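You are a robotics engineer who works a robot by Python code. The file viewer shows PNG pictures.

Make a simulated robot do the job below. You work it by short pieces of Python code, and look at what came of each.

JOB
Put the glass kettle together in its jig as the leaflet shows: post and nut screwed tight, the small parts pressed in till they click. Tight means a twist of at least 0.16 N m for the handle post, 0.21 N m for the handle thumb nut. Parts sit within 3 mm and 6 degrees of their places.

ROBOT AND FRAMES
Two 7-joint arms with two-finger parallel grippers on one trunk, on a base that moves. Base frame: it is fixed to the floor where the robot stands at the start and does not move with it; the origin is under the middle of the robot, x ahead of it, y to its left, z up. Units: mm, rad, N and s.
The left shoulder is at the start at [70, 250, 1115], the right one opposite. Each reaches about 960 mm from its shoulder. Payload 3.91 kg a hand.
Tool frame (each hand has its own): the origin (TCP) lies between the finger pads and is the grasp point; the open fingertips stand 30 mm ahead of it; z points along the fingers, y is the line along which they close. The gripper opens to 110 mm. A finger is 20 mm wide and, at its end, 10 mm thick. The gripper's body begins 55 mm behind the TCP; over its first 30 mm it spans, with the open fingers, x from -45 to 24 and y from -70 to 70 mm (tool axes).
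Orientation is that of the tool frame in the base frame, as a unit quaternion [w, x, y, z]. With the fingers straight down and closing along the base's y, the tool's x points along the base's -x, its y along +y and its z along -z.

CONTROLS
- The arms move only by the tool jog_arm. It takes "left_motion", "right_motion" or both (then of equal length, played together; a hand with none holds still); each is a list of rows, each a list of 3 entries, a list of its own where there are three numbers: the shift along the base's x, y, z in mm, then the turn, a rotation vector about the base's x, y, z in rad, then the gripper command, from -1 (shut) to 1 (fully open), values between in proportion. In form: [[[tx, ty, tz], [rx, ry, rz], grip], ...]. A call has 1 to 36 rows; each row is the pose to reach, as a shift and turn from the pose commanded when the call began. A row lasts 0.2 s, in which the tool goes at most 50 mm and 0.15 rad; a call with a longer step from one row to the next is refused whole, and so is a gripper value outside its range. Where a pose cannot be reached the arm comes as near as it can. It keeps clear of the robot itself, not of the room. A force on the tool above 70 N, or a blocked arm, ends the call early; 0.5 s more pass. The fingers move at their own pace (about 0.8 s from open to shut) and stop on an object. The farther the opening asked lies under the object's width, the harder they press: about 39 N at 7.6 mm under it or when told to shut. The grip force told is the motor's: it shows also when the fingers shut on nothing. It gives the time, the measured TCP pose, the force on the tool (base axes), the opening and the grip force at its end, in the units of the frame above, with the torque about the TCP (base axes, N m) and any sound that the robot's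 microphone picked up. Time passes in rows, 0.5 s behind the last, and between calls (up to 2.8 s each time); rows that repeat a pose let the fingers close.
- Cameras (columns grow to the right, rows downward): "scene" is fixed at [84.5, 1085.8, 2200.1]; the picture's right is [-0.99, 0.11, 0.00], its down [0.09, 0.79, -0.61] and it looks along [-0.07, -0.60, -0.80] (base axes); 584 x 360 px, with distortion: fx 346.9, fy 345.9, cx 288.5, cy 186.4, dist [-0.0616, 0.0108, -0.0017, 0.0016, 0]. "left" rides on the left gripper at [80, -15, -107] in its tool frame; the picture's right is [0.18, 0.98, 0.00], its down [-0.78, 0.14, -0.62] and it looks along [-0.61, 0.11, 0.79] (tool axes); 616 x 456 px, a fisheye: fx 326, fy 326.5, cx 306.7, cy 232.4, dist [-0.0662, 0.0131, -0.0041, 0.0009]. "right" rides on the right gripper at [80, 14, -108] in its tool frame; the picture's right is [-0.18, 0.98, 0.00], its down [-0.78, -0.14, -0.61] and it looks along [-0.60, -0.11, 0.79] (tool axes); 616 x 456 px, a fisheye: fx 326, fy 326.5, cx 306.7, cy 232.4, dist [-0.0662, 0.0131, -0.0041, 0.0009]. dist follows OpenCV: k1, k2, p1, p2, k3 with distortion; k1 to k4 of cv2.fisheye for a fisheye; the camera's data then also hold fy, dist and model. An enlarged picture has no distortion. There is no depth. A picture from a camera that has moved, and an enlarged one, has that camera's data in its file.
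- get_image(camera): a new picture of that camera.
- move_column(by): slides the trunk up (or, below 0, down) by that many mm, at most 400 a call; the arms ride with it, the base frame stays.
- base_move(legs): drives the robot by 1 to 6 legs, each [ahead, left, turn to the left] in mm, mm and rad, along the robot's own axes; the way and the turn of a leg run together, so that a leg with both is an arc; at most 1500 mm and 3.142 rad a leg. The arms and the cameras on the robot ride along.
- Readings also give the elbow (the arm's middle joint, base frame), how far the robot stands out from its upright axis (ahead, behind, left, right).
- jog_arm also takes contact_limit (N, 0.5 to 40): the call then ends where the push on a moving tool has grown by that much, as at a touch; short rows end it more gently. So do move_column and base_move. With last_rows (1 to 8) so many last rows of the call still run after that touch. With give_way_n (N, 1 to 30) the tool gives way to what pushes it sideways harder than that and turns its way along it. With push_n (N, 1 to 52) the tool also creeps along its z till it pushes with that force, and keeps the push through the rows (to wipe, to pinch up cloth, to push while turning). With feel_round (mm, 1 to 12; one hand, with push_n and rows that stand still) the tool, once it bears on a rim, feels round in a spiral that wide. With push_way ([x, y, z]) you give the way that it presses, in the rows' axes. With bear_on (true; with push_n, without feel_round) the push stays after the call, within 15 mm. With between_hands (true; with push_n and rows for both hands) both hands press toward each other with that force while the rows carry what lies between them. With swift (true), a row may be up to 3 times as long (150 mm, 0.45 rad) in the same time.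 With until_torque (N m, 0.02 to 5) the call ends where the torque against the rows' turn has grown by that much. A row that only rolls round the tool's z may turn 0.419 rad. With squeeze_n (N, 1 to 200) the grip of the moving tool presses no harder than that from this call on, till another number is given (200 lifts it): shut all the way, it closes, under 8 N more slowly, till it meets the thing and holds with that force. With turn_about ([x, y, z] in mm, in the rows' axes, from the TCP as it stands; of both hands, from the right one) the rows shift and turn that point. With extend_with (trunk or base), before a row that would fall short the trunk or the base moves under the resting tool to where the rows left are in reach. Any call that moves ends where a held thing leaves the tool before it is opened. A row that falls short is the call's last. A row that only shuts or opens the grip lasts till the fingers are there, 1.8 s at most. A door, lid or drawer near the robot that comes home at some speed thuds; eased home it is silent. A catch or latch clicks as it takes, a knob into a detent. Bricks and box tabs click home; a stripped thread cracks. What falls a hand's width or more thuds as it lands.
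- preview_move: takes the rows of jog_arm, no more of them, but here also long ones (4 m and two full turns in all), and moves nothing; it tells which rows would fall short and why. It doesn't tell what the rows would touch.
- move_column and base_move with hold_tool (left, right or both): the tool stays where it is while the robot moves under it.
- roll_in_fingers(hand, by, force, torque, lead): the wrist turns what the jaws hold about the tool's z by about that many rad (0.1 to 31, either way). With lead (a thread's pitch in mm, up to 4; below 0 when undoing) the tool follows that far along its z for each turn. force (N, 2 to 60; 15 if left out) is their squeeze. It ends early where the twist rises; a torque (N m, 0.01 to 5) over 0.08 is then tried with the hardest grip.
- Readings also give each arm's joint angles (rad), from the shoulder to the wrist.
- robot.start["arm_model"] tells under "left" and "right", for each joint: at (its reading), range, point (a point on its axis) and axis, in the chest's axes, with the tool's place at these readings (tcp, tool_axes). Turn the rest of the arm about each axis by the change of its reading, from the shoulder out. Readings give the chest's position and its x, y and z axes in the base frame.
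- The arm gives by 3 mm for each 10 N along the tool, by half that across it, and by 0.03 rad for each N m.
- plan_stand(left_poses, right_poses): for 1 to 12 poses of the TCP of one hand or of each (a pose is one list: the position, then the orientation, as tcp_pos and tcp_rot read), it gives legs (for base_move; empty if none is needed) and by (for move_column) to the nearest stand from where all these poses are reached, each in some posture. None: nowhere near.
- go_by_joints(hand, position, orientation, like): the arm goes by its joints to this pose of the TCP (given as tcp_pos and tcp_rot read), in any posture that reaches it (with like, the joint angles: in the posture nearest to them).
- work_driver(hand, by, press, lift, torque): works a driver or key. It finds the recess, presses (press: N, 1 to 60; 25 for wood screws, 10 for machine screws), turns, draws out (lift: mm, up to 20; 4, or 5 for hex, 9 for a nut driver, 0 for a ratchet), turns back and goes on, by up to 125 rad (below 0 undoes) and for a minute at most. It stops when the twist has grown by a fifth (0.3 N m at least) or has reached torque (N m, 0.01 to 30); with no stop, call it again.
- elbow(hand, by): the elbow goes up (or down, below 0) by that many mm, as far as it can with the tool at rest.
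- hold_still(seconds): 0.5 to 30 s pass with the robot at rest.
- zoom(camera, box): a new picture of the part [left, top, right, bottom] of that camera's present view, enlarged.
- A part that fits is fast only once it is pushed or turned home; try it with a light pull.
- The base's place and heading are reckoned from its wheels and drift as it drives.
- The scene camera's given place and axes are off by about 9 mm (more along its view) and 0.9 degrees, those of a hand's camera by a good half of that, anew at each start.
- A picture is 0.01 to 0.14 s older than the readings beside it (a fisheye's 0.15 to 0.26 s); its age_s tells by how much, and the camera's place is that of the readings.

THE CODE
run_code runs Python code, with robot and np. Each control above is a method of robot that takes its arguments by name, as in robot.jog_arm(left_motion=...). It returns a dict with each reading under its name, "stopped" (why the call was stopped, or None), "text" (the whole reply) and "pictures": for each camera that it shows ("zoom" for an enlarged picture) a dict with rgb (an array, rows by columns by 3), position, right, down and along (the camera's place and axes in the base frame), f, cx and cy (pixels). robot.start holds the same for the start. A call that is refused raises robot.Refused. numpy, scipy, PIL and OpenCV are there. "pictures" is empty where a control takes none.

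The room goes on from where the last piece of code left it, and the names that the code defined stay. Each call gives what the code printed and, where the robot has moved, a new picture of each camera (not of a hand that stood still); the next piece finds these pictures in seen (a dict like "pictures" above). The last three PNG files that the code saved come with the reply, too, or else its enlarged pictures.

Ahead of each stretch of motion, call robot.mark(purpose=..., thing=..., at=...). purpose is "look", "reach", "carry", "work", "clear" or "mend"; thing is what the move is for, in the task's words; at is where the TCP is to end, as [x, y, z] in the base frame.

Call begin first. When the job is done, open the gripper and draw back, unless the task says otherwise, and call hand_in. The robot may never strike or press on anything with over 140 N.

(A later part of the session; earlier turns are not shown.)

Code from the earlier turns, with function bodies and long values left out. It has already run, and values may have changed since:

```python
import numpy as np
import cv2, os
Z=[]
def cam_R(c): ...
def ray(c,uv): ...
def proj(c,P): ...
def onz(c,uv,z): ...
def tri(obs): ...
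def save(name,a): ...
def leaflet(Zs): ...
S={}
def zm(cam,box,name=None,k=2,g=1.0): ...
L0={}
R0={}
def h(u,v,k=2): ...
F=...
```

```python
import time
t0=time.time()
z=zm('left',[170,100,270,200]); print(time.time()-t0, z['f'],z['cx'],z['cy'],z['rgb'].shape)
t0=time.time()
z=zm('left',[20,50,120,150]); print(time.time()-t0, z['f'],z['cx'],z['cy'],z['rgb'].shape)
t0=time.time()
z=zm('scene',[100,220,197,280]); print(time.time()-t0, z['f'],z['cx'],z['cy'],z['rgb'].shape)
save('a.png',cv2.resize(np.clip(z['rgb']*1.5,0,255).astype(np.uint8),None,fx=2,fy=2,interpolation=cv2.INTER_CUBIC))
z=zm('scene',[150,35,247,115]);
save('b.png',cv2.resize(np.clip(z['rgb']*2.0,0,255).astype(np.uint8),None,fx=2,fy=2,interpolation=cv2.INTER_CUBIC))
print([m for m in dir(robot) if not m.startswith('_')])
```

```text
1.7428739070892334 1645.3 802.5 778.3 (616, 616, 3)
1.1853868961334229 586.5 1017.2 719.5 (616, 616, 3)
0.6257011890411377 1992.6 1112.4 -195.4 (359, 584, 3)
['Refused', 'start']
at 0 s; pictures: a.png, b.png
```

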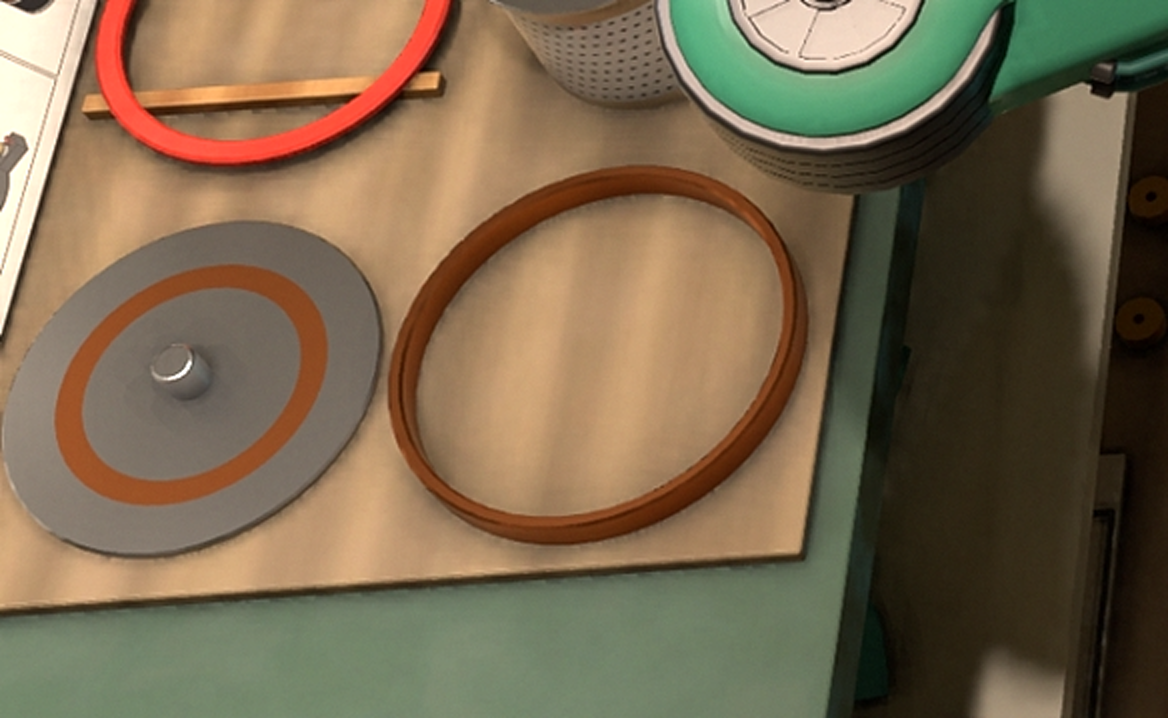

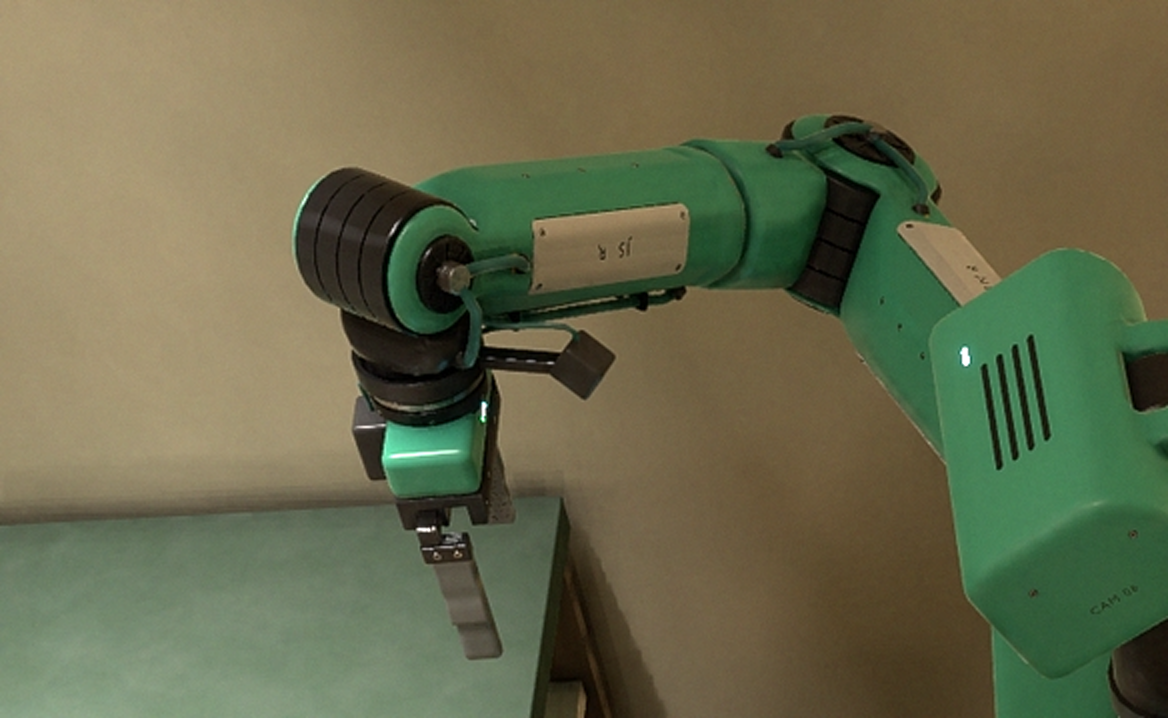

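```python
from scipy.spatial.transform import Rotation as Rot
from scipy.optimize import least_squares
from scipy import ndimage
np.set_printoptions(suppress=True,linewidth=170)
SH={}; CAL={k:np.zeros(6) for k in('left','right','scene')}; EP={0:np.zeros(6),1:np.zeros(6)}; EPOCH=0; DS={}
LAST=robot.start
def orth(M):
    U,s,Vt=np.linalg.svd(M); return U@Vt
def q2R(q): return Rot.from_quat([q[1],q[2],q[3],q[0]]).as_matrix()
def rv(v): return Rot.from_rotvec(v).as_matrix()
def shot(cam,sid):
    global LAST
    r=robot.get_image(camera=cam); c=r['pictures'][cam]
    SH[sid]=dict(cam=cam,p=np.array(c['position']),R=orth(cam_R(c)),base=c,pics=[],rd={k:v for k,v in LAST.items() if k not in('pictures','text','arm_model')},epoch=EPOCH)
    return sid
def pose(sid,cal=None,ep=None,ds=None):
    s=SH[sid]; c=(cal or CAL)[s['cam']]
    R=s['R']@rv(c[3:]); p=s['p']+s['R']@c[:3]
    if s['cam']!='scene':
        e=(ep or EP)[s['epoch']]; E=rv(e[3:]); R=E@R; p=E@p+e[:3]
        d=(DS if ds is None else ds).get(sid)
        if d is not None: R=rv(d[3:])@R; p=p+d[:3]
    return p,R
def pcam(c,q):
    cc=dict(c); cc.update(position=np.zeros(3),right=np.array([1.,0,0]),down=np.array([0,1.,0]),along=np.array([0,0,1.]))
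    return proj(cc,q)
def rcam(c,uv):
    cc=dict(c); cc.update(position=np.zeros(3),right=np.array([1.,0,0]),down=np.array([0,1.,0]),along=np.array([0,0,1.]))
    return ray(cc,uv)
def w2c(sid,P):
    p,R=pose(sid); return (np.atleast_2d(P)-p)@R
def addzoom(sid,box):
    s=SH[sid]; H_,W_=s['base']['rgb'].shape[:2]
    b=[int(max(0,box[0])),int(max(0,box[1])),int(min(W_,box[2])),int(min(H_,box[3]))]
    if b[2]-b[0]<8 or b[3]-b[1]<8: return None
    z=robot.zoom(camera=s['cam'],box=b)['pictures']['zoom']
    d=np.linalg.norm(z['position']-s['p'])
    if d>0.3: print('zoom pose differs',d)
    s['pics'].append(z); return z
def mosaic(sid,box,step=80):
    sx=step; sy=step if SH[sid]['cam']!='scene' else int(step*0.6)
    nx=max(1,int(np.ceil((box[2]-box[0])/sx))); ny=max(1,int(np.ceil((box[3]-box[1])/sy)))
    xs=np.linspace(box[0],box[2],nx+1); ys=np.linspace(box[1],box[3],ny+1)
    for i in range(nx):
        for j in range(ny): addzoom(sid,[xs[i]-3,ys[j]-3,xs[i+1]+3,ys[j+1]+3])
def zoomP(sid,P,half,step=130):
    P=np.array(P,float); o=np.array([[a,b,c] for a in(-1,1) for b in(-1,1) for c in(-.3,.3)])*half
    uv=pcam(SH[sid]['base'],w2c(sid,P+o)); lo=uv.min(0); hi=uv.max(0)
    H_,W_=SH[sid]['base']['rgb'].shape[:2]
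    lo=np.clip(lo,0,[W_,H_]); hi=np.clip(hi,0,[W_,H_])
    if (hi-lo).min()<4: print('out of view',sid,P); return
    mosaic(sid,[lo[0],lo[1],hi[0],hi[1]],step)
def sample(sid,q,shape):
    s=SH[sid]; out=np.zeros(shape+(3,),np.float32); done=np.zeros(shape,bool)
    for z in sorted(s['pics'],key=lambda z:-z['f'])+[s['base']]:
        uv=pcam(z,q).reshape(shape+(2,)).astype(np.float32); h_,w_=z['rgb'].shape[:2]
        m=(uv[...,0]>1)&(uv[...,0]<w_-2)&(uv[...,1]>1)&(uv[...,1]<h_-2)&~done&((q[:,2]>0).reshape(shape))
        if not m.any(): continue
        im=cv2.remap(z['rgb'].astype(np.float32),uv[...,0],uv[...,1],cv2.INTER_CUBIC)
        out[m]=im[m]; done|=m
        if done.all(): break
    return out
def tone(im,g=None):
    if g is None: g=235/max(np.percentile(im.max(-1),99),30)
    return (255*np.clip(im*g/255,0,1)**0.8).astype(np.uint8)
VW={}
def look(sid,P,half,n=600,name=None,g=None,qc=None):
    "virtual pinhole view aimed at P"
    a=w2c(sid,P)[0] if qc is None else np.array(qc,float)
    D=np.linalg.norm(a); a=a/D
    x=np.cross([0,1.,0],a); x/=np.linalg.norm(x); y=np.cross(a,x); f=n/2*D/half
    gx,gy=np.meshgrid(np.arange(n)-n/2,np.arange(n)-n/2)
    q=(a+gx[...,None]/f*x+gy[...,None]/f*y).reshape(-1,3)
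    v=dict(sid=sid,kind='pin',a=a,x=x,y=y,f=f,n=n,im=tone(sample(sid,q,(n,n)),g))
    if name: VW[name]=v
    return v
def ortho(sid,P,half,n=600,name=None,g=None):
    "map view on the plane z=P[2]: up=+x, left=+y"
    P=np.array(P,float); k=2*half/n
    gx,gy=np.meshgrid(np.arange(n)-n/2,np.arange(n)-n/2)
    Wp=np.stack([P[0]-gy*k,P[1]-gx*k,np.full(gx.shape,P[2])],-1).reshape(-1,3)
    v=dict(sid=sid,kind='ortho',P=P,k=k,n=n,pose=pose(sid),im=tone(sample(sid,w2c(sid,Wp),(n,n)),g))
    if name: VW[name]=v
    return v
def vray(v,u,w):
    n=v['n']
    if v['kind']=='pin': q=v['a']+(u-n/2)/v['f']*v['x']+(w-n/2)/v['f']*v['y']
    else:
        p,R=v['pose']; q=(np.array([v['P'][0]-(w-n/2)*v['k'],v['P'][1]-(u-n/2)*v['k'],v['P'][2]])-p)@R
    return q/np.linalg.norm(q)
def vproj(v,P):
    q=w2c(v['sid'],P); n=v['n']
    if v['kind']=='pin': return np.stack([q@v['x']/(q@v['a'])*v['f']+n/2,q@v['y']/(q@v['a'])*v['f']+n/2],1)
    p,R=v['pose']; d=q@R.T; Wp=p+d*((v['P'][2]-p[2])/d[:,2])[:,None]
    return np.stack([n/2-(Wp[:,1]-v['P'][1])/v['k'],n/2-(Wp[:,0]-v['P'][0])/v['k']],1)
def hit(sid,q,z):
    p,R=pose(sid); d=R@q; return p+d*(z-p[2])/d[2]
def vhit(v,u,w,z): return hit(v['sid'],vray(v,u,w),z)
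def circ(c,r,n=72):
    a=np.linspace(0,2*np.pi,n,endpoint=False); return np.array(c,float)+np.stack([r*np.cos(a),r*np.sin(a),0*a],1)
def draw(v,P,col=(0,255,255),rad=1):
    for u in vproj(v,P):
        if np.all(np.abs(u)<1e4): cv2.circle(v['im'],(int(round(u[0]*8)),int(round(u[1]*8))),rad*8,col,-1,cv2.LINE_AA,3)
    return v
def show(name,vs,cols=None):
    ims=[v['im'] if isinstance(v,dict) else v for v in vs]; cols=cols or len(ims)
    while len(ims)%cols: ims.append(np.zeros_like(ims[0]))
    save(name+'.png',np.vstack([np.hstack(ims[i:i+cols]) for i in range(0,len(ims),cols)]))
t0=time.time()
shot('left','L0'); mosaic('L0',[0,40,530,290],85)
shot('right','R0'); mosaic('R0',[255,130,616,310],90); mosaic('R0',[120,185,220,320],140)
shot('scene','S0'); mosaic('S0',[50,120,200,280],80)
print(time.time()-t0)
show('a',[ortho('S0',[740,-40,815],480,1400)])
```

```text
45.47107553482056
at 0 s; pictures: a.png
```

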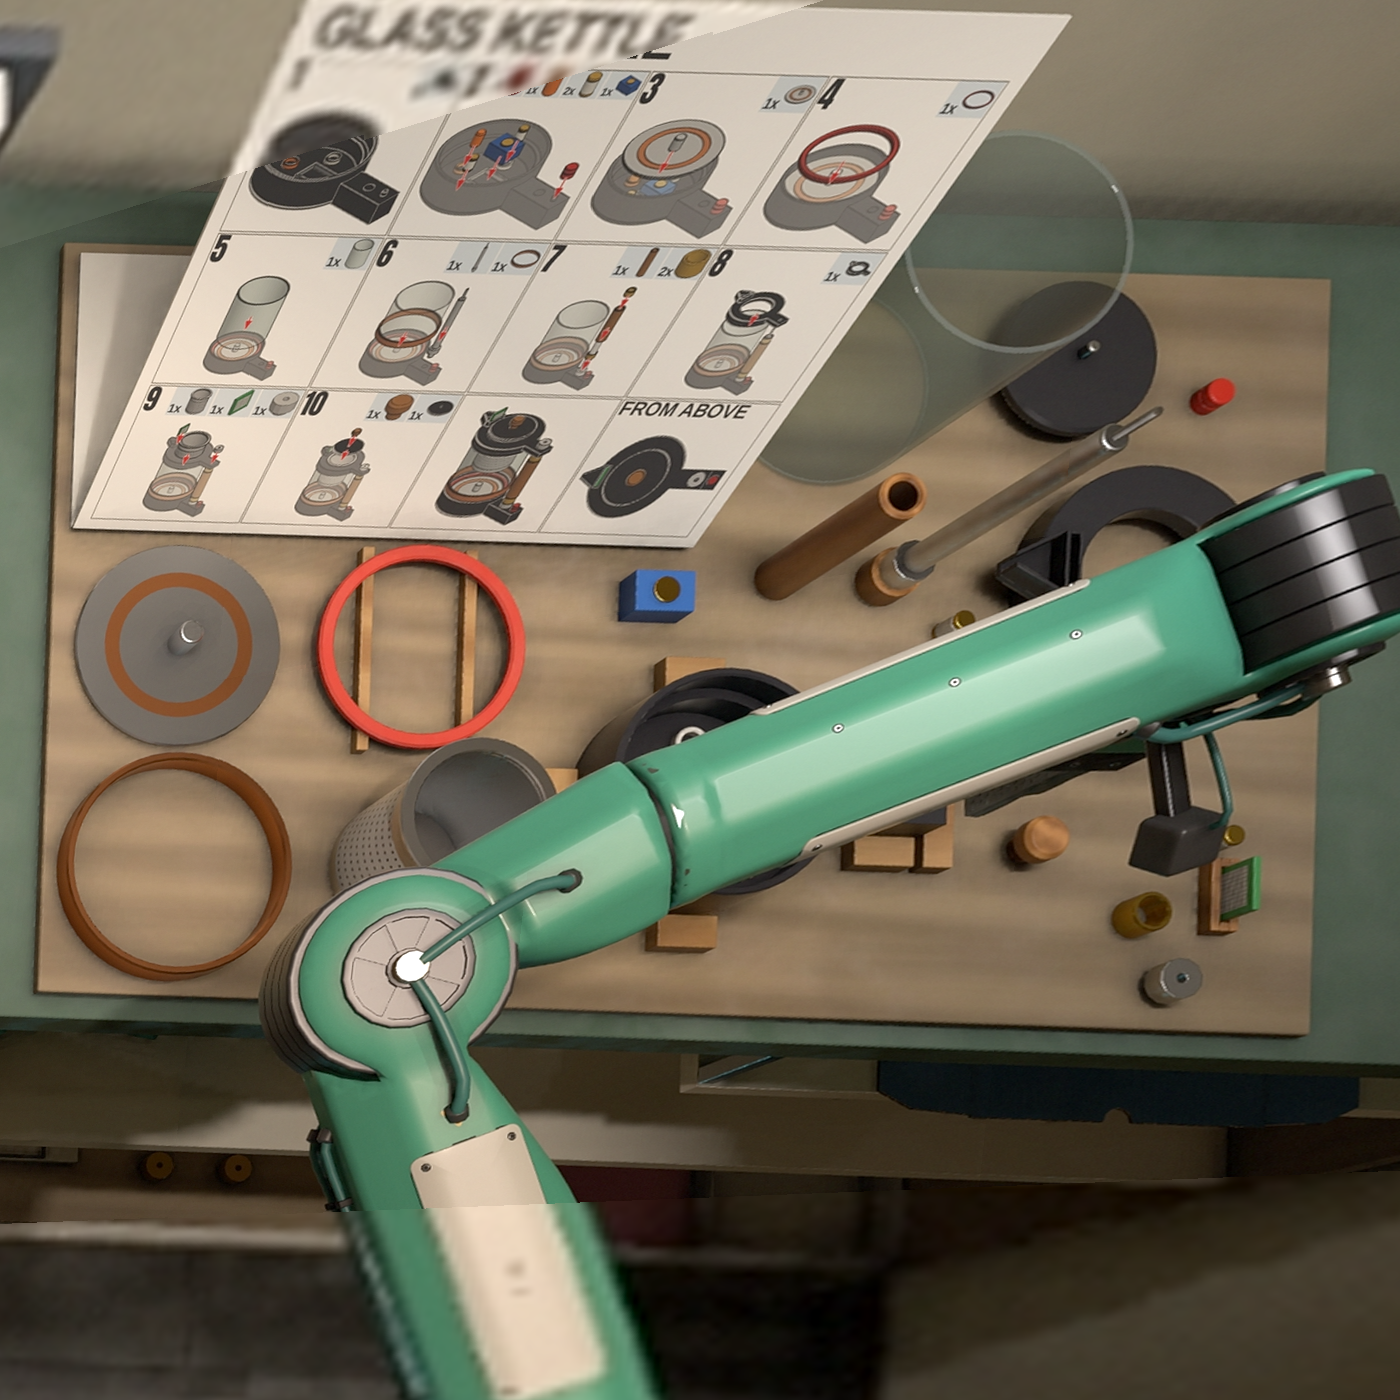

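```python
OBS=[]  # (name, sid, ray in camera axes, sigma rad)
PT={}
def addobs(name,sid,q,sig=None):
    global OBS
    OBS=[o for o in OBS if not(o[0]==name and o[1]==sid)]
    OBS.append((name,sid,np.array(q)/np.linalg.norm(q),sig or (0.0005 if SH[sid]['cam']=='scene' else 0.0008)))
def triq(name,only=None):
    A=np.zeros((3,3));b=np.zeros(3);L=[]
    for n,sid,q,s in OBS:
        if n!=name or (only and sid not in only): continue
        p,R=pose(sid); d=R@q; M=np.eye(3)-np.outer(d,d); A+=M;b+=M@p;L.append((sid,M,p))
    if len(L)<2: return None,{}
    P=np.linalg.solve(A,b); return P,{sid:round(float(np.linalg.norm(M@(P-p))),2) for sid,M,p in L}
TOOLOBS=[] # (sid, ray, point in tool axes, sigma mm)
CAMT={'left':np.array([80,-15,-107.]),'right':np.array([80,14,-108.])}
from scipy.sparse import lil_matrix
def BA(verbose=True,sp=0.25,sr=0.0007):
    names=sorted({o[0] for o in OBS if sum(1 for p in OBS if p[0]==o[0])>=2})
    ob=[o for o in OBS if o[0] in names]
    sids=sorted({o[1] for o in ob}); hs=[s for s in sids if SH[s]['cam']!='scene']
    eps=[e for e in EP if e!=REF]
    x0=np.concatenate([CAL['left'],CAL['right'],CAL['scene']]+[EP[e] for e in eps]+[DS.get(s,np.zeros(6)) for s in hs]+[triq(n)[0] for n in names])
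    o1=18+6*len(eps); o2=o1+6*len(hs)
    ni=np.array([names.index(o[0]) for o in ob]); si=np.array([sids.index(o[1]) for o in ob])
    Q=np.array([o[2] for o in ob]); sg=np.array([o[3] for o in ob])
    E1=np.cross(Q,[0,1.,0]); E1/=np.linalg.norm(E1,axis=1,keepdims=True); E2=np.cross(Q,E1)
    pri=np.concatenate([[3,3,3,.006,.006,.006]*2,[8,8,15,.012,.012,.012],[8,8,.5,.001,.001,.01]*len(eps),[sp,sp,sp,sr,sr,sr]*len(hs)])
    def un(x):
        cal=dict(left=x[:6],right=x[6:12],scene=x[12:18]); ep={REF:np.zeros(6)}
        for i,e in enumerate(eps): ep[e]=x[18+6*i:24+6*i]
        ds={s:x[o1+6*i:o1+6*i+6] for i,s in enumerate(hs)}
        return cal,ep,ds,x[o2:].reshape(-1,3)
    def f(x):
        cal,ep,ds,P=un(x); ps=[pose(s,cal,ep,ds) for s in sids]
        p=np.array([a[0] for a in ps])[si]; R=np.array([a[1] for a in ps])[si]
        q=np.einsum('ni,nij->nj',P[ni]-p,R); D=np.linalg.norm(q,axis=1); q/=D[:,None]
        s=np.hypot(sg,0.08/D)
        r=np.stack([(q*E1).sum(1)/s,(q*E2).sum(1)/s],1)
        r=r/(1+(r**2).sum(1,keepdims=True)/9)**.25
        return np.concatenate([r.ravel(),x[:o2]/pri,EXTRA(cal,dict(zip(names,P)))])
    sc=np.concatenate([pri,np.ones(3*len(names))])
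    res=least_squares(f,x0,x_scale=sc,method='lm',max_nfev=60*len(x0))
    cal,ep,ds,P=un(res.x); CAL.update(cal); EP.update(ep); DS.update(ds); PT.update(zip(names,P))
    global COV
    C=np.linalg.pinv(res.jac.T@res.jac); sd=np.sqrt(np.diag(C)); COV=C
    if verbose:
        print('cost',round(res.cost,1),'n',len(ob))
        for i,k in enumerate(('left','right','scene')): print(k,CAL[k].round(4),'sd',sd[6*i:6*i+6].round(4))
        for e in eps: print('ep',e,EP[e].round(4))
        if verbose>1:
            for i,n in enumerate(names): print(n,PT[n].round(2),'sd',sd[o2+3*i:o2+3*i+3].round(1),triq(n)[1])
def EXTRA(cal,P): return np.zeros(0)
REF=0
def sidof(c): 
    for s in SH:
        if np.linalg.norm(SH[s]['p']-c['position'])<1: return s
for k,o in F.items():
    for c,uv in o: addobs(k,sidof(c),rcam(c,uv)[0],0.0015 if sidof(c)!='S0' else 0.0006)
BA(2)
sc=SH['S0']['base']
for uv in([240,235],[247,262],[205,200],[197,260],[190,330]): print(uv,onz(sc,uv,0).round(0),onz(sc,uv,150).round(0))
rc=SH['R0']['base']
for uv in([300,65],[350,63],[300,88]): print(uv,onz(rc,uv,0).round(0),onz(rc,uv,150).round(0),onz(rc,uv,400).round(0))
z=zm('scene',[150,150,340,330],'a',2,2.0)
```

```text
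cost 7.1 n 35
left [ 1.1608  2.5776  0.3303 -0.0023  0.0002 -0.0078] sd [2.614  2.5566 2.5038 0.0052 0.005  0.0039]
right [-1.527  -2.3463 -0.4271  0.0042 -0.0022 -0.0002] sd [2.7978 2.5643 2.4758 0.0052 0.0052 0.0041]
scene [-2.8663 -1.1852  9.9848 -0.0108 -0.003   0.0068] sd [ 7.4283  7.094  12.5269  0.004   0.0043  0.005 ]
ep 1 [0. 0. 0. 0. 0. 0.]
bc1 [ 513.38 -434.9   810.9 ] sd [3.6 8.5 7.9] {'L0': 0.03, 'S0': 0.03}
cap [ 938.9  -360.02  829.66] sd [6.2 6.8 6.5] {'L0': 0.45, 'S0': 0.45}
ferA [ 589.88 -310.28  830.49] sd [3.4 3.2 4.7] {'R0': 0.6, 'L0': 0.61, 'S0': 0.07}
ferB [ 704.63 -298.83  830.24] sd [4.1 3.3 4.8] {'R0': 0.66, 'L0': 0.66}
fuseA [ 640.05 -361.83  833.79] sd [3.8 3.5 5. ] {'R0': 0.27, 'L0': 0.29, 'S0': 0.18}
fuseB [ 784.86 -186.86  833.4 ] sd [4.4 3.1 4.7] {'L0': 1.01, 'S0': 0.82, 'R0': 0.41}
jig1 [571.48  15.31 823.31] sd [3.1 3.  4.8] {'L0': 0.11, 'R0': 0.11}
knob [ 638.31 -236.62  835.09] sd [3.5 3.  4.5] {'R0': 0.53, 'L0': 0.89, 'S0': 0.46}
lamp [ 691.24 -257.95  831.57] sd [3.9 3.1 4.7] {'R0': 0.06, 'L0': 0.06}
nut [ 545.1  -328.47  831.76] sd [3.2 3.2 4.8] {'R0': 0.2, 'L0': 0.13, 'S0': 0.25}
pk1 [652.98   0.5  824.52] sd [3.6 3.  4.9] {'L0': 0.4, 'R0': 0.4}
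pk2 [685.24  -0.59 825.44] sd [3.8 3.  5. ] {'L0': 0.04, 'R0': 0.04}
sockO [669.98  28.9  824.73] sd [3.8 3.1 5.1] {'L0': 0.12, 'R0': 0.12}
sockW2 [709.64 -10.41 824.54] sd [4.  3.1 5. ] {'L0': 0.17, 'R0': 0.17}
thermo [808.72  11.62 833.77] sd [4.6 3.5 4.8] {'L0': 0.25, 'S0': 0.25}
[240, 235] [[ 297. -180.    0.]] [[282. -94. 150.]]
[247, 262] [[255.  38.   0.]] [[243. 109. 150.]]
[205, 200] [[ 560. -521.    0.]] [[ 527. -411.  150.]]
[197, 260] [[599. -13.   0.]] [[564.  62. 150.]]
[190, 330] [[624. 458.   0.]] [[587. 500. 150.]]
[300, 65] [[ 532. -402.    0.]] [[ 511. -396.  150.]] [[ 477. -385.  400.]]
[350, 63] [[ 552. -223.    0.]] [[ 529. -239.  150.]] [[ 490. -265.  400.]]
[300, 88] [[ 621. -419.    0.]] [[ 589. -410.  150.]] [[ 536. -396.  400.]]
at 0 s; pictures: a.png
```

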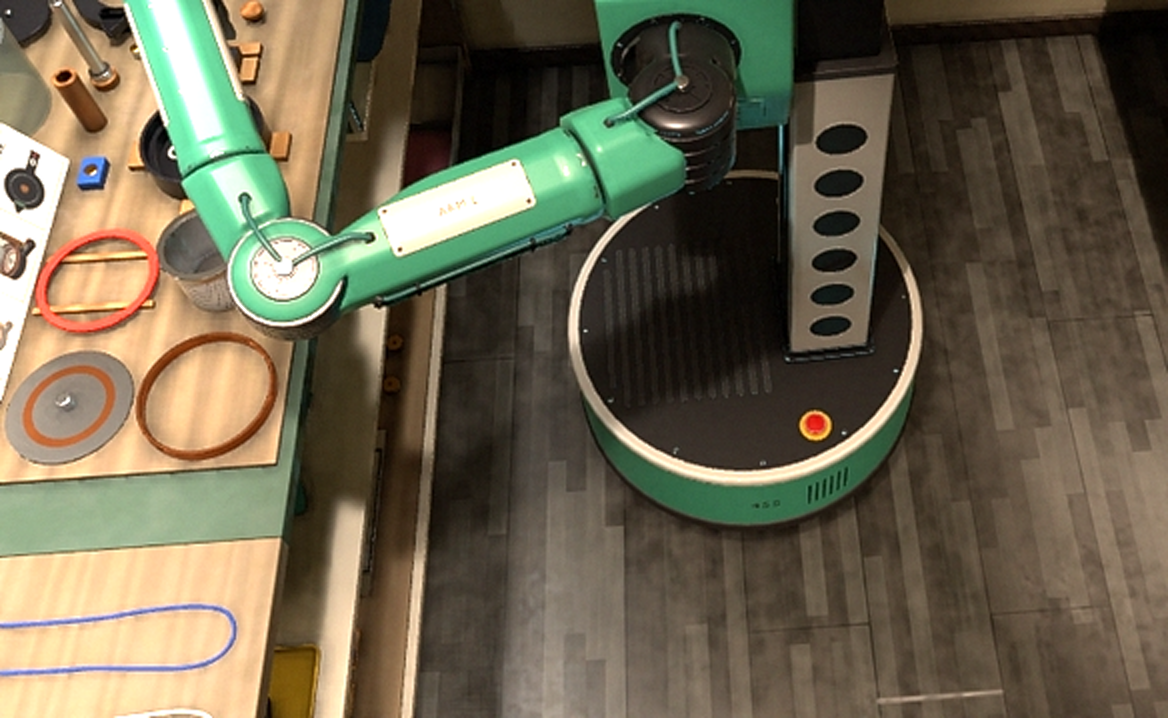

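```python
def px(sid,c,uv,z): return hit(sid,rcam(c,uv)[0],z)
def vert(sid,c,uv,xy):
    p,R=pose(sid); d=R@rcam(c,uv)[0]; t=((np.array(xy[:2])-p[:2])@d[:2])/(d[:2]@d[:2]); return p+d*t
ZT=812
for n,c,b,t in [('post',S[0],(535,602),(388,362)),('stud',S[0],(535,602),(360,322)),('grip',S[2],(622,252),(533,118)),('glass',S[0],(228,690),(85,492)),('lid',S[0],(258,418),(245,398))]:
    B=px('S0',c,h(*b),ZT); print(n,B.round(0),vert('S0',c,h(*t),B).round(0))
# leaflet corners
p,R=pose('S0')
for n,(c,uv) in dict(BL=(Z[2],[476,291]),BR=(Z[0],[484,241])).items(): print(n,px('S0',c,uv,ZT).round(0))
BR=px('S0',Z[0],[484,241],ZT); BL=px('S0',Z[2],[476,291],ZT)
u=(BL-BR)/np.linalg.norm(BL-BR)
for c,uv,B in[(Z[0],[143,56],BR),(Z[2],[57,151],BL)]:
    d=R@rcam(c,uv)[0]; t=((B-p)@u)/(d@u); print('top',(p+d*t).round(0))
Q=[0,0,1,0]
print(robot.plan_stand(left_poses=[[808,11,850]+Q,[770,315,850]+Q,[668,-10,850]+Q],right_poses=[[940,-362,845]+Q,[960,-270,845]+Q,[890,-115,950]+Q,[545,-328,845]+Q,[668,30,850]+Q])['text'])
```

```text
post [ 825. -151.  812.] [ 825. -151.  970.]
stud [ 825. -151.  812.] [ 826. -151.  995.]
grip [828. -81. 812.] [828. -81. 905.]
glass [ 952. -116.  812.] [ 951. -116.  945.]
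lid [ 974. -281.  812.] [ 973. -281.  826.]
BL [865. 398. 812.]
BR [847. -21. 812.]
top [1000.  -27. 1071.]
top [1018.  391. 1069.]
legs: [[225.0, 75.0, 0.0]]
by: 0.0
at 0 s; pictures: scene
```

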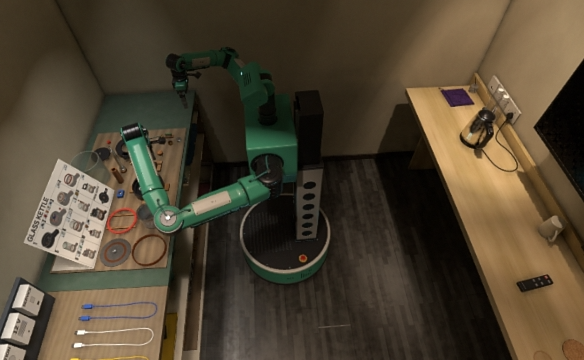

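```python
D0=np.array([[-1.,0,0],[0,1,0],[0,0,-1]])
def Rz(a): return rv([0,0,a])
def down(yaw_deg=0): return Rz(np.radians(yaw_deg))@D0
def logR(R): return Rot.from_matrix(R).as_rotvec()
def prev(hand,poses,off=np.zeros(3)):
    p0=np.array(LAST[hand+'_tcp_pos']); R0_=q2R(LAST[hand+'_tcp_rot'])
    rows=[[(np.array(p)-off-p0).tolist(),logR(R@R0_.T).tolist(),1] for p,R in poses]
    r=robot.preview_move(**{hand+'_motion':rows}); return r
off=np.array([170,0,0])
for n,ps in dict(lid=[([974,-281,950],down()),([974,-281,840],down())],cap=[([940,-362,950],down()),([940,-362,843],down())],glass=[([890,-116,1000],down(90)),([890,-116,930],down(90))],nut=[([545,-328,950],down()),([545,-328,843],down())],base=[([668,30,1000],down()),([668,30,850],down())],hi=[([665,-115,1050],down()),([665,-115,1150],down())]).items():
    r=prev('right',ps,off); print(n,r['text'])
print(r.keys())
```

```text
lid every row is in reach
cap every row is in reach
glass right hand would fall short: row 1, 2 (row 1: joint 7 at its end (1 is at the shoulder); short by 178.0 mm and 0.733 rad; another posture of the arm reaches the last pose; with extend_with the robot looks for a place from which the rows are in reach)
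nut every row is in reach
base right hand would fall short: row 1 (row 1: the arm would meet the other arm; short by 22.0 mm and 0.0 rad; another posture of the arm reaches the last pose; with extend_with the robot looks for a place from which the rows are in reach)
hi every row is in reach
dict_keys(['stopped', 'text', 'every row is in reach', 'pictures'])
at 0 s; pictures: scene
```

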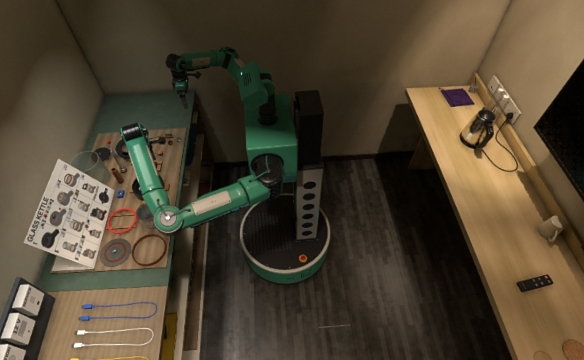

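```python
def brief(r,hands=('left','right')):
    s='t=%.1f stopped=%s'%(r['t'],r['stopped'])
    for hd in hands:
        if hd+'_tcp_pos' in r: s+='\n %s p=%s F=%s M=%s w=%s gf=%s'%(hd,np.round(r[hd+'_tcp_pos'],1),np.round(r[hd+'_contact_force'],1),np.round(r[hd+'_moment'],2),r[hd+'_grip_width'],r[hd+'_grip_force'])
    known=('left_','right_','t:','trunk travel','robot x','stands out','chest ')
    ex=[l for l in r['text'].split('\n') if l.strip() and not l.startswith(known)]
    if ex: s+='\n  >> '+' | '.join(ex)
    print(s)
robot.mark(purpose='reach',thing='small parts of the kettle',at=[741,83,1089])
r=robot.base_move(legs=[[170,0,0]]); LAST=r; print(r['text'])
EPOCH=1; REF=1
shot('left','L1'); shot('right','R1'); shot('scene','S1')
```

```text
t: 2.2
left_tcp_pos: [745.3, 83.5, 1088.6]
left_tcp_rot: [-0.002, 0.001, 1.0, 0.0]
left_contact_force: [-0.5, 0.5, 0.3]
left_moment: [-0.01, 0.0, -0.02]
left_grip_width: 110.2
left_grip_force: 0.1
left_joint angles: [1.614, 0.436, -1.192, 1.66, -1.492, 1.963, -1.895]
left_elbow: [613.0, 401.8, 1140.2]
right_tcp_pos: [621.6, -365.7, 1087.7]
right_tcp_rot: [-0.001, 0.0, 1.0, 0.001]
right_contact_force: [-1.0, -0.3, 0.4]
right_moment: [0.03, -0.03, 0.0]
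right_grip_width: 110.0
right_grip_force: 0.0
right_joint angles: [1.524, 1.206, -1.026, 2.082, -1.326, 2.011, -2.215]
right_elbow: [402.2, -617.6, 1118.8]
trunk travel left (down, up): [-550.0, 390.0]
robot x, y, heading: [172.5, 0.0, -0.004]
stands out: [621.0, 290.0, 480.0, 700.0]
chest position: [177.7, -2.2, 1115.7]
chest axes: [[1.0, -0.001, -0.0034], [0.001, 1.0, 0.0011], [0.0034, -0.0011, 1.0]]
at 2 s; pictures: scene, right, left
```

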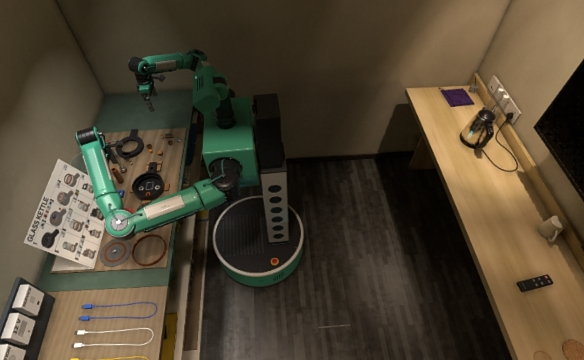

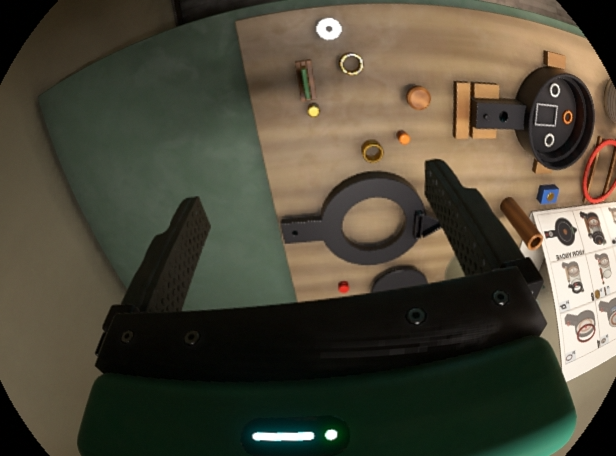

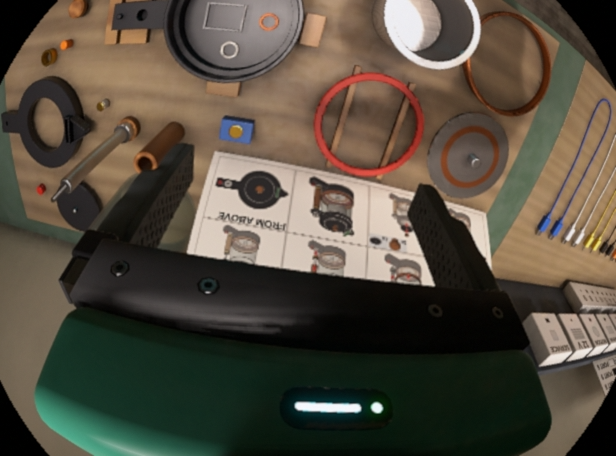

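```python
mosaic('L1',[0,0,560,240],85); mosaic('R1',[270,5,616,300],85); mosaic('S1',[70,120,200,230],80)
show('a',[ortho('S1',[750,-160,812],260,1300)])
show('b',[ortho('R1',[750,-160,812],260,1300)])
show('c',[ortho('L1',[750,0,812],400,1400)])
```

```text
at 2 s; pictures: a.png, b.png, c.png
```

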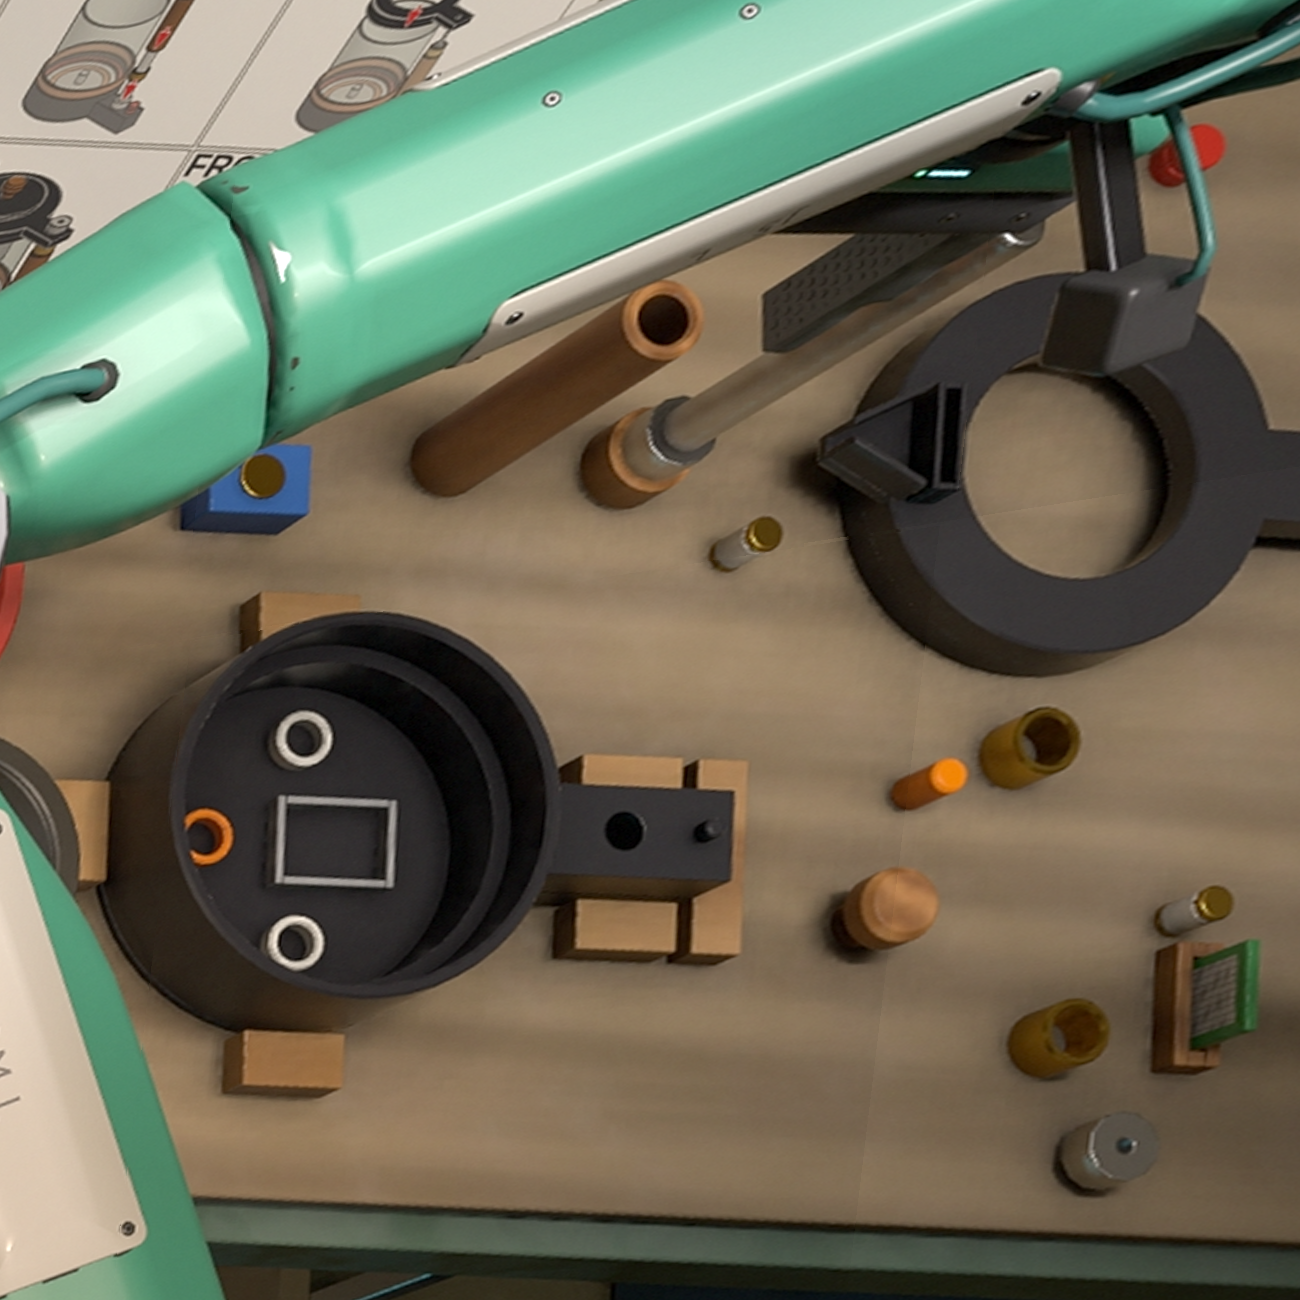

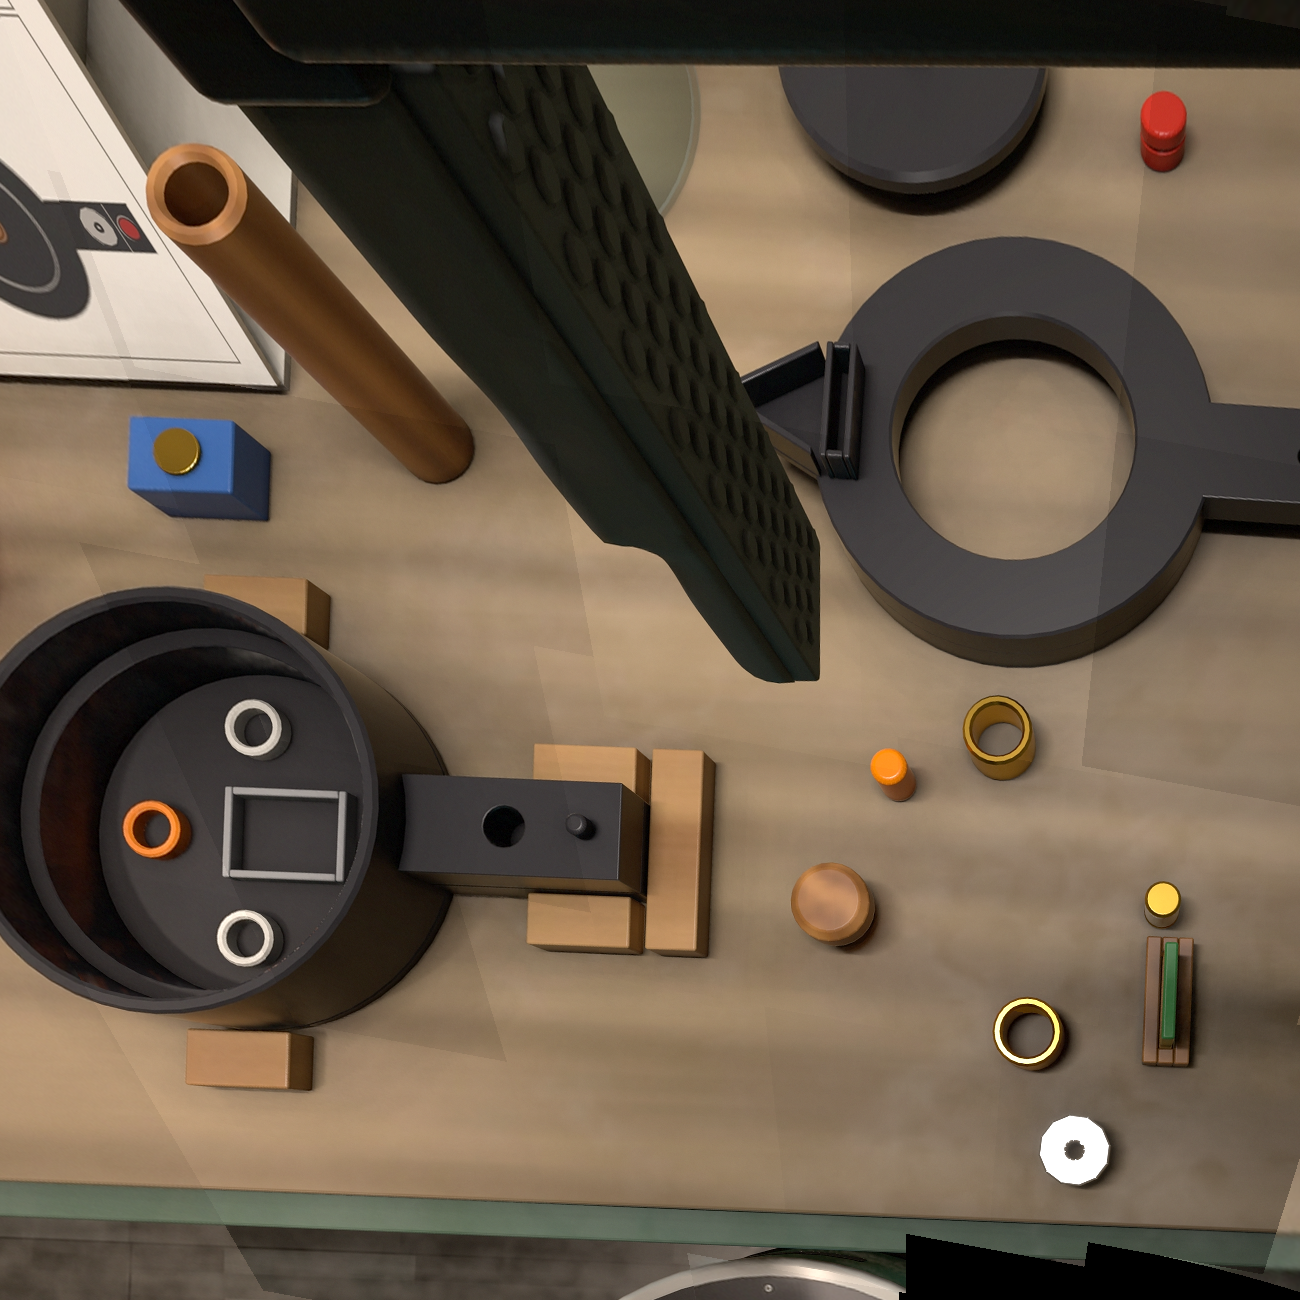

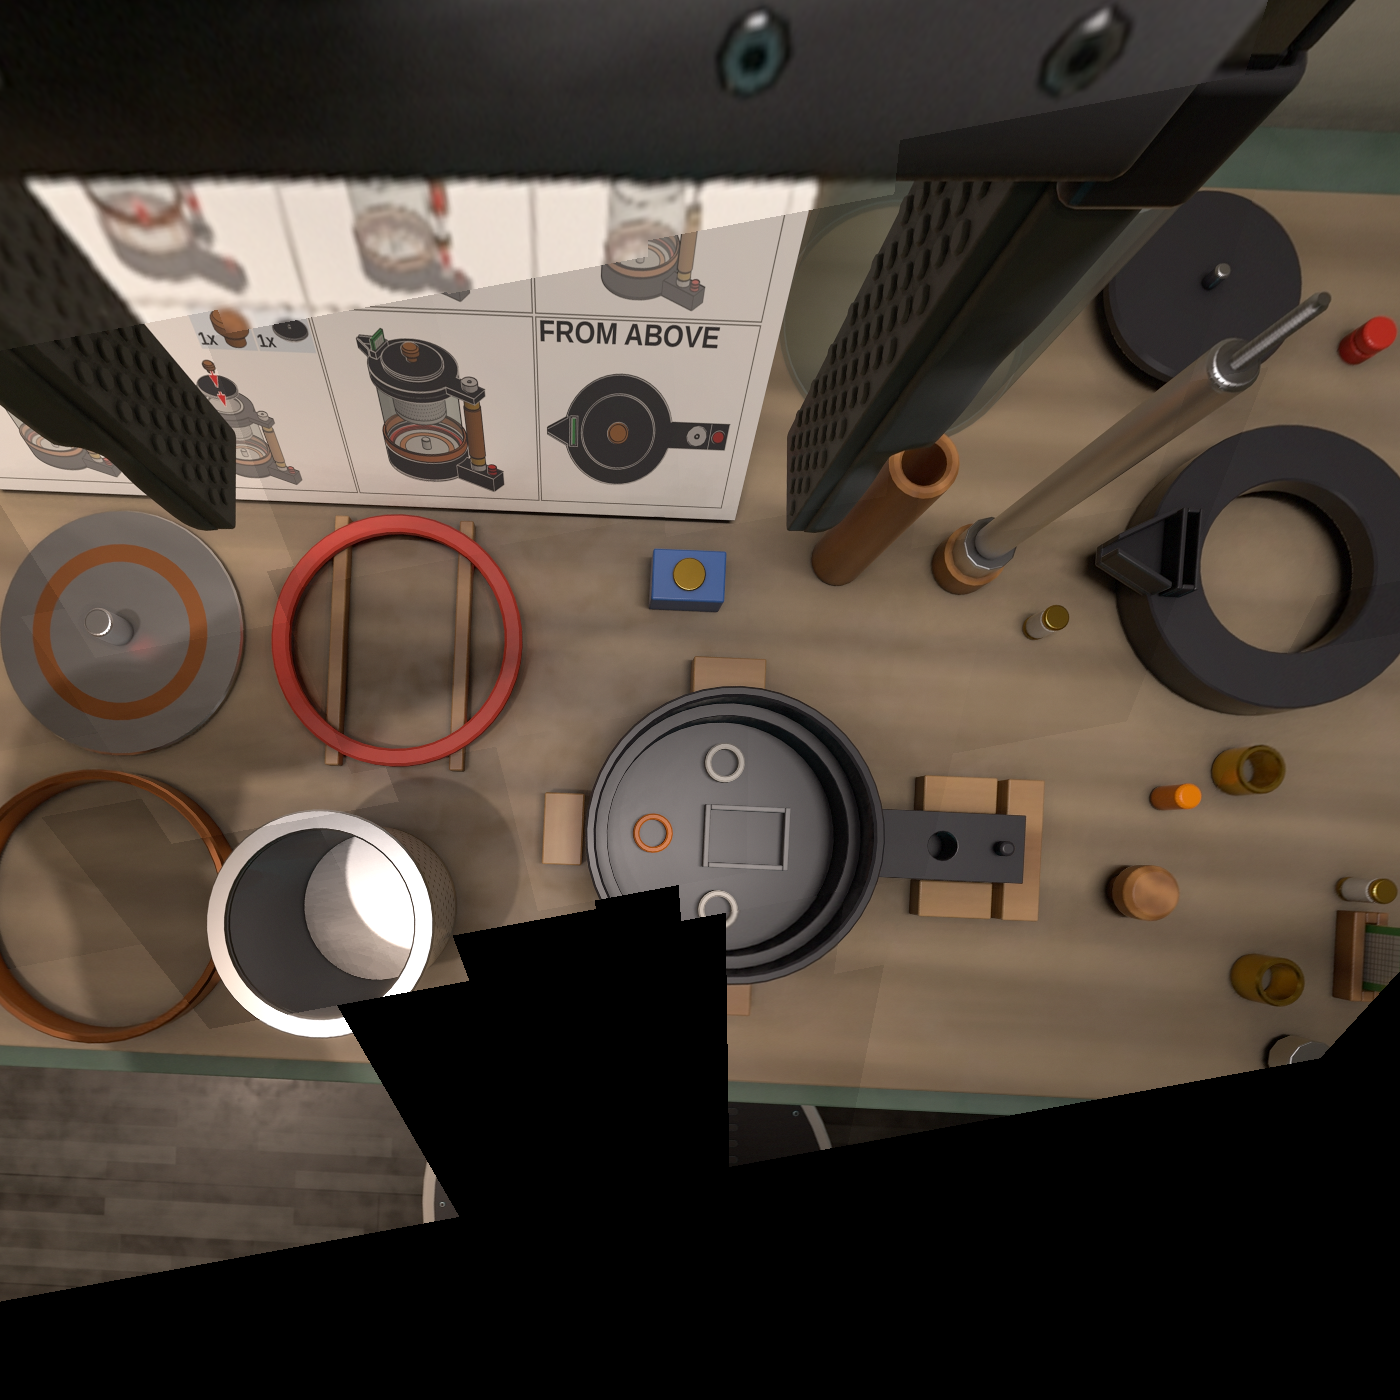

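```python
vS=ortho('S1',[750,-160,812],260,1300); vR=ortho('R1',[750,-160,812],260,1300); vL=ortho('L1',[750,0,812],400,1400)
def clicks(v,d,sig=None):
    for k,uv in d.items(): addobs(k,v['sid'],vray(v,*uv),sig)
clicks(vS,dict(thermo=(262,477),sockW2=(303,738),sockW1=(296,942),sockO=(206,836),pkFL=(278,796),pkFR=(397,801),pkNR=(393,888),pkNL=(275,883),hole=(624,830),peg=(711,829),fuseB=(764,534),lamp=(949,775),ferB=(1047,740),knob=(900,900),fuseA=(1214,902),ferA=(1077,1030),nut=(1126,1145),grip=(663,319),cap=(1203,146)),0.0004)
clicks(vR,dict(thermo=(176,451),sockW2=(253,727),sockW1=(245,938),sockO=(152,829),pkFL=(226,787),pkFR=(346,791),pkNR=(343,881),pkNL=(223,877),hole=(503,826),peg=(576,824),lamp=(888,766),ferB=(997,730),knob=(829,899),fuseA=(1163,899),ferA=(1027,1031),nut=(1074,1150),grip=(196,194),cap=(1163,114)),0.001)
clicks(vL,dict(thermo=(689,574),sockW2=(724,762),sockO=(652,832),sockW1=(717,908),pkFL=(705,804),pkFR=(790,808),pkNR=(788,870),pkNL=(703,867),hole=(942,845),peg=(1007,848),fuseB=(1056,617),lamp=(1188,796),ferB=(1262,770),knob=(1152,892),fuseA=(1384,891),ferA=(1280,981),grip=(924,463),cap=(1378,333),lidstud=(1223,270),stud=(1322,299),plateknob=(98,622)),0.0012)
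for k,uv in dict(lidstud=(245,398),stud=(360,321)).items(): addobs(k,'S0',rcam(S[0],h(*uv))[0],0.0005)
for k,uv in dict(sockW1=(843,638),hole=(392,718),peg=(262,698)).items(): addobs(k,'L0',rcam(L0[0],h(*uv))[0],0.0015)
addobs('plateknob','R0',rcam(R0[2],h(1166,741))[0],0.0015)
OBS=[o for o in OBS if o[0] not in('pk1','pk2')]
BA(2,sp=0.5,sr=0.0015)
for s in DS: print(s,DS[s].round(4))
```

```text
cost 24.2 n 95
left [-0.5099  2.383   1.1531 -0.0039  0.0039 -0.0071] sd [2.3769 2.3416 2.2528 0.0039 0.0036 0.0036]
right [-0.2401 -2.0905 -1.1017  0.0041 -0.0055  0.001 ] sd [2.6268 2.3692 2.2927 0.0039 0.0039 0.0037]
scene [ 1.8868 -0.3332  5.6788 -0.013  -0.0069  0.0117] sd [ 6.1483  5.9701 10.3717  0.0035  0.0034  0.004 ]
ep 0 [ 3.6254 -0.4147  0.1841 -0.0006 -0.0006 -0.0015]
bc1 [ 517.87 -438.18  807.3 ] sd [3.1 7.7 6.8] {'L0': 0.53, 'S0': 0.53}
cap [ 946.88 -364.84  827.96] sd [3.6 3.3 4. ] {'L0': 1.61, 'S0': 0.75, 'S1': 1.2, 'R1': 0.08, 'L1': 0.8}
ferA [ 594.82 -311.72  828.96] sd [2.6 2.8 3.6] {'R0': 0.37, 'L0': 0.79, 'S0': 0.87, 'S1': 0.77, 'R1': 0.22, 'L1': 0.47}
ferB [ 709.67 -300.68  829.69] sd [2.7 2.8 3.6] {'R0': 0.41, 'L0': 1.28, 'S1': 0.52, 'R1': 0.16, 'L1': 0.43}
fuseA [ 644.45 -363.74  832.27] sd [2.7 3.  3.7] {'R0': 0.09, 'L0': 0.56, 'S0': 0.29, 'S1': 0.01, 'R1': 0.28, 'L1': 0.25}
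fuseB [ 791.43 -188.35  831.47] sd [2.9 2.7 3.6] {'L0': 1.47, 'S0': 0.53, 'R0': 0.47, 'S1': 0.44, 'L1': 0.45}
grip [829.76 -76.31 911.88] sd [2.9 2.6 3.1] {'S1': 0.28, 'R1': 0.18, 'L1': 0.39}
hole [ 668.6  -121.01  843.43] sd [2.6 2.6 3.3] {'S1': 0.12, 'R1': 0.24, 'L1': 0.28, 'L0': 0.43}
jig1 [576.03  14.37 822.99] sd [2.7 2.8 3.6] {'L0': 0.22, 'R0': 0.22}
knob [ 643.77 -237.79  834.18] sd [2.6 2.6 3.4] {'R0': 0.92, 'L0': 0.38, 'S0': 1.3, 'S1': 1.26, 'R1': 0.52, 'L1': 0.26}
lamp [ 695.37 -259.48  831.47] sd [2.7 2.7 3.5] {'R0': 0.2, 'L0': 0.79, 'S1': 0.57, 'R1': 0.09, 'L1': 0.19}
lidstud [ 968.41 -265.86  843.75] sd [6.7 7.8 8.2] {'L1': 0.51, 'S0': 0.51}
nut [ 549.22 -329.67  830.37] sd [2.7 2.8 3.6] {'R0': 0.16, 'L0': 0.49, 'S0': 0.38, 'S1': 0.47, 'R1': 0.01}
peg [ 667.12 -150.99  848.73] sd [2.6 2.6 3.3] {'S1': 0.45, 'R1': 0.09, 'L1': 0.43, 'L0': 0.18}
pkFL [691.    -0.77 823.78] sd [2.7 2.7 3.4] {'S1': 0.15, 'R1': 0.11, 'L1': 0.2}
pkFR [688.95 -47.62 824.22] sd [2.7 2.6 3.4] {'S1': 0.21, 'R1': 0.29, 'L1': 0.32}
pkNL [656.18   0.4  823.83] sd [2.7 2.7 3.4] {'S1': 0.19, 'R1': 0.09, 'L1': 0.12}
pkNR [654.46 -46.37 824.05] sd [2.6 2.6 3.4] {'S1': 0.15, 'R1': 0.08, 'L1': 0.17}
plateknob [787.5  327.98 834.77] sd [3.6 4.9 5.1] {'L1': 0.13, 'R0': 0.13}
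sockO [675.19  28.18 823.62] sd [2.7 2.8 3.4] {'L0': 0.23, 'R0': 0.07, 'S1': 0.3, 'R1': 0.3, 'L1': 0.55}
sockW1 [632.99  -7.7  823.31] sd [2.6 2.7 3.4] {'S1': 0.25, 'R1': 0.36, 'L1': 0.59, 'L0': 0.25}
sockW2 [714.36 -11.29 823.72] sd [2.7 2.7 3.5] {'L0': 0.33, 'R0': 0.33, 'S1': 0.16, 'R1': 0.13, 'L1': 0.39}
stud [ 826.39 -145.9  1001.26] sd [6.4 8.4 7.9] {'L1': 0.06, 'S0': 0.06}
thermo [814.99  10.01 831.64] sd [3.  2.8 3.6] {'L0': 0.46, 'S0': 0.14, 'S1': 0.6, 'R1': 0.26, 'L1': 0.49}
L0 [-0.0337  0.2396  0.1668 -0.0006 -0.0007  0.    ]
R0 [ 0.0479 -0.2412  0.0173 -0.0008 -0.0001 -0.0005]
L1 [ 0.1063 -0.2407 -0.1517  0.0005  0.0004  0.0005]
R1 [-0.1126  0.2463 -0.0281  0.0006  0.0004  0.0002]
at 2 s; pictures: none, as the robot has not moved
```

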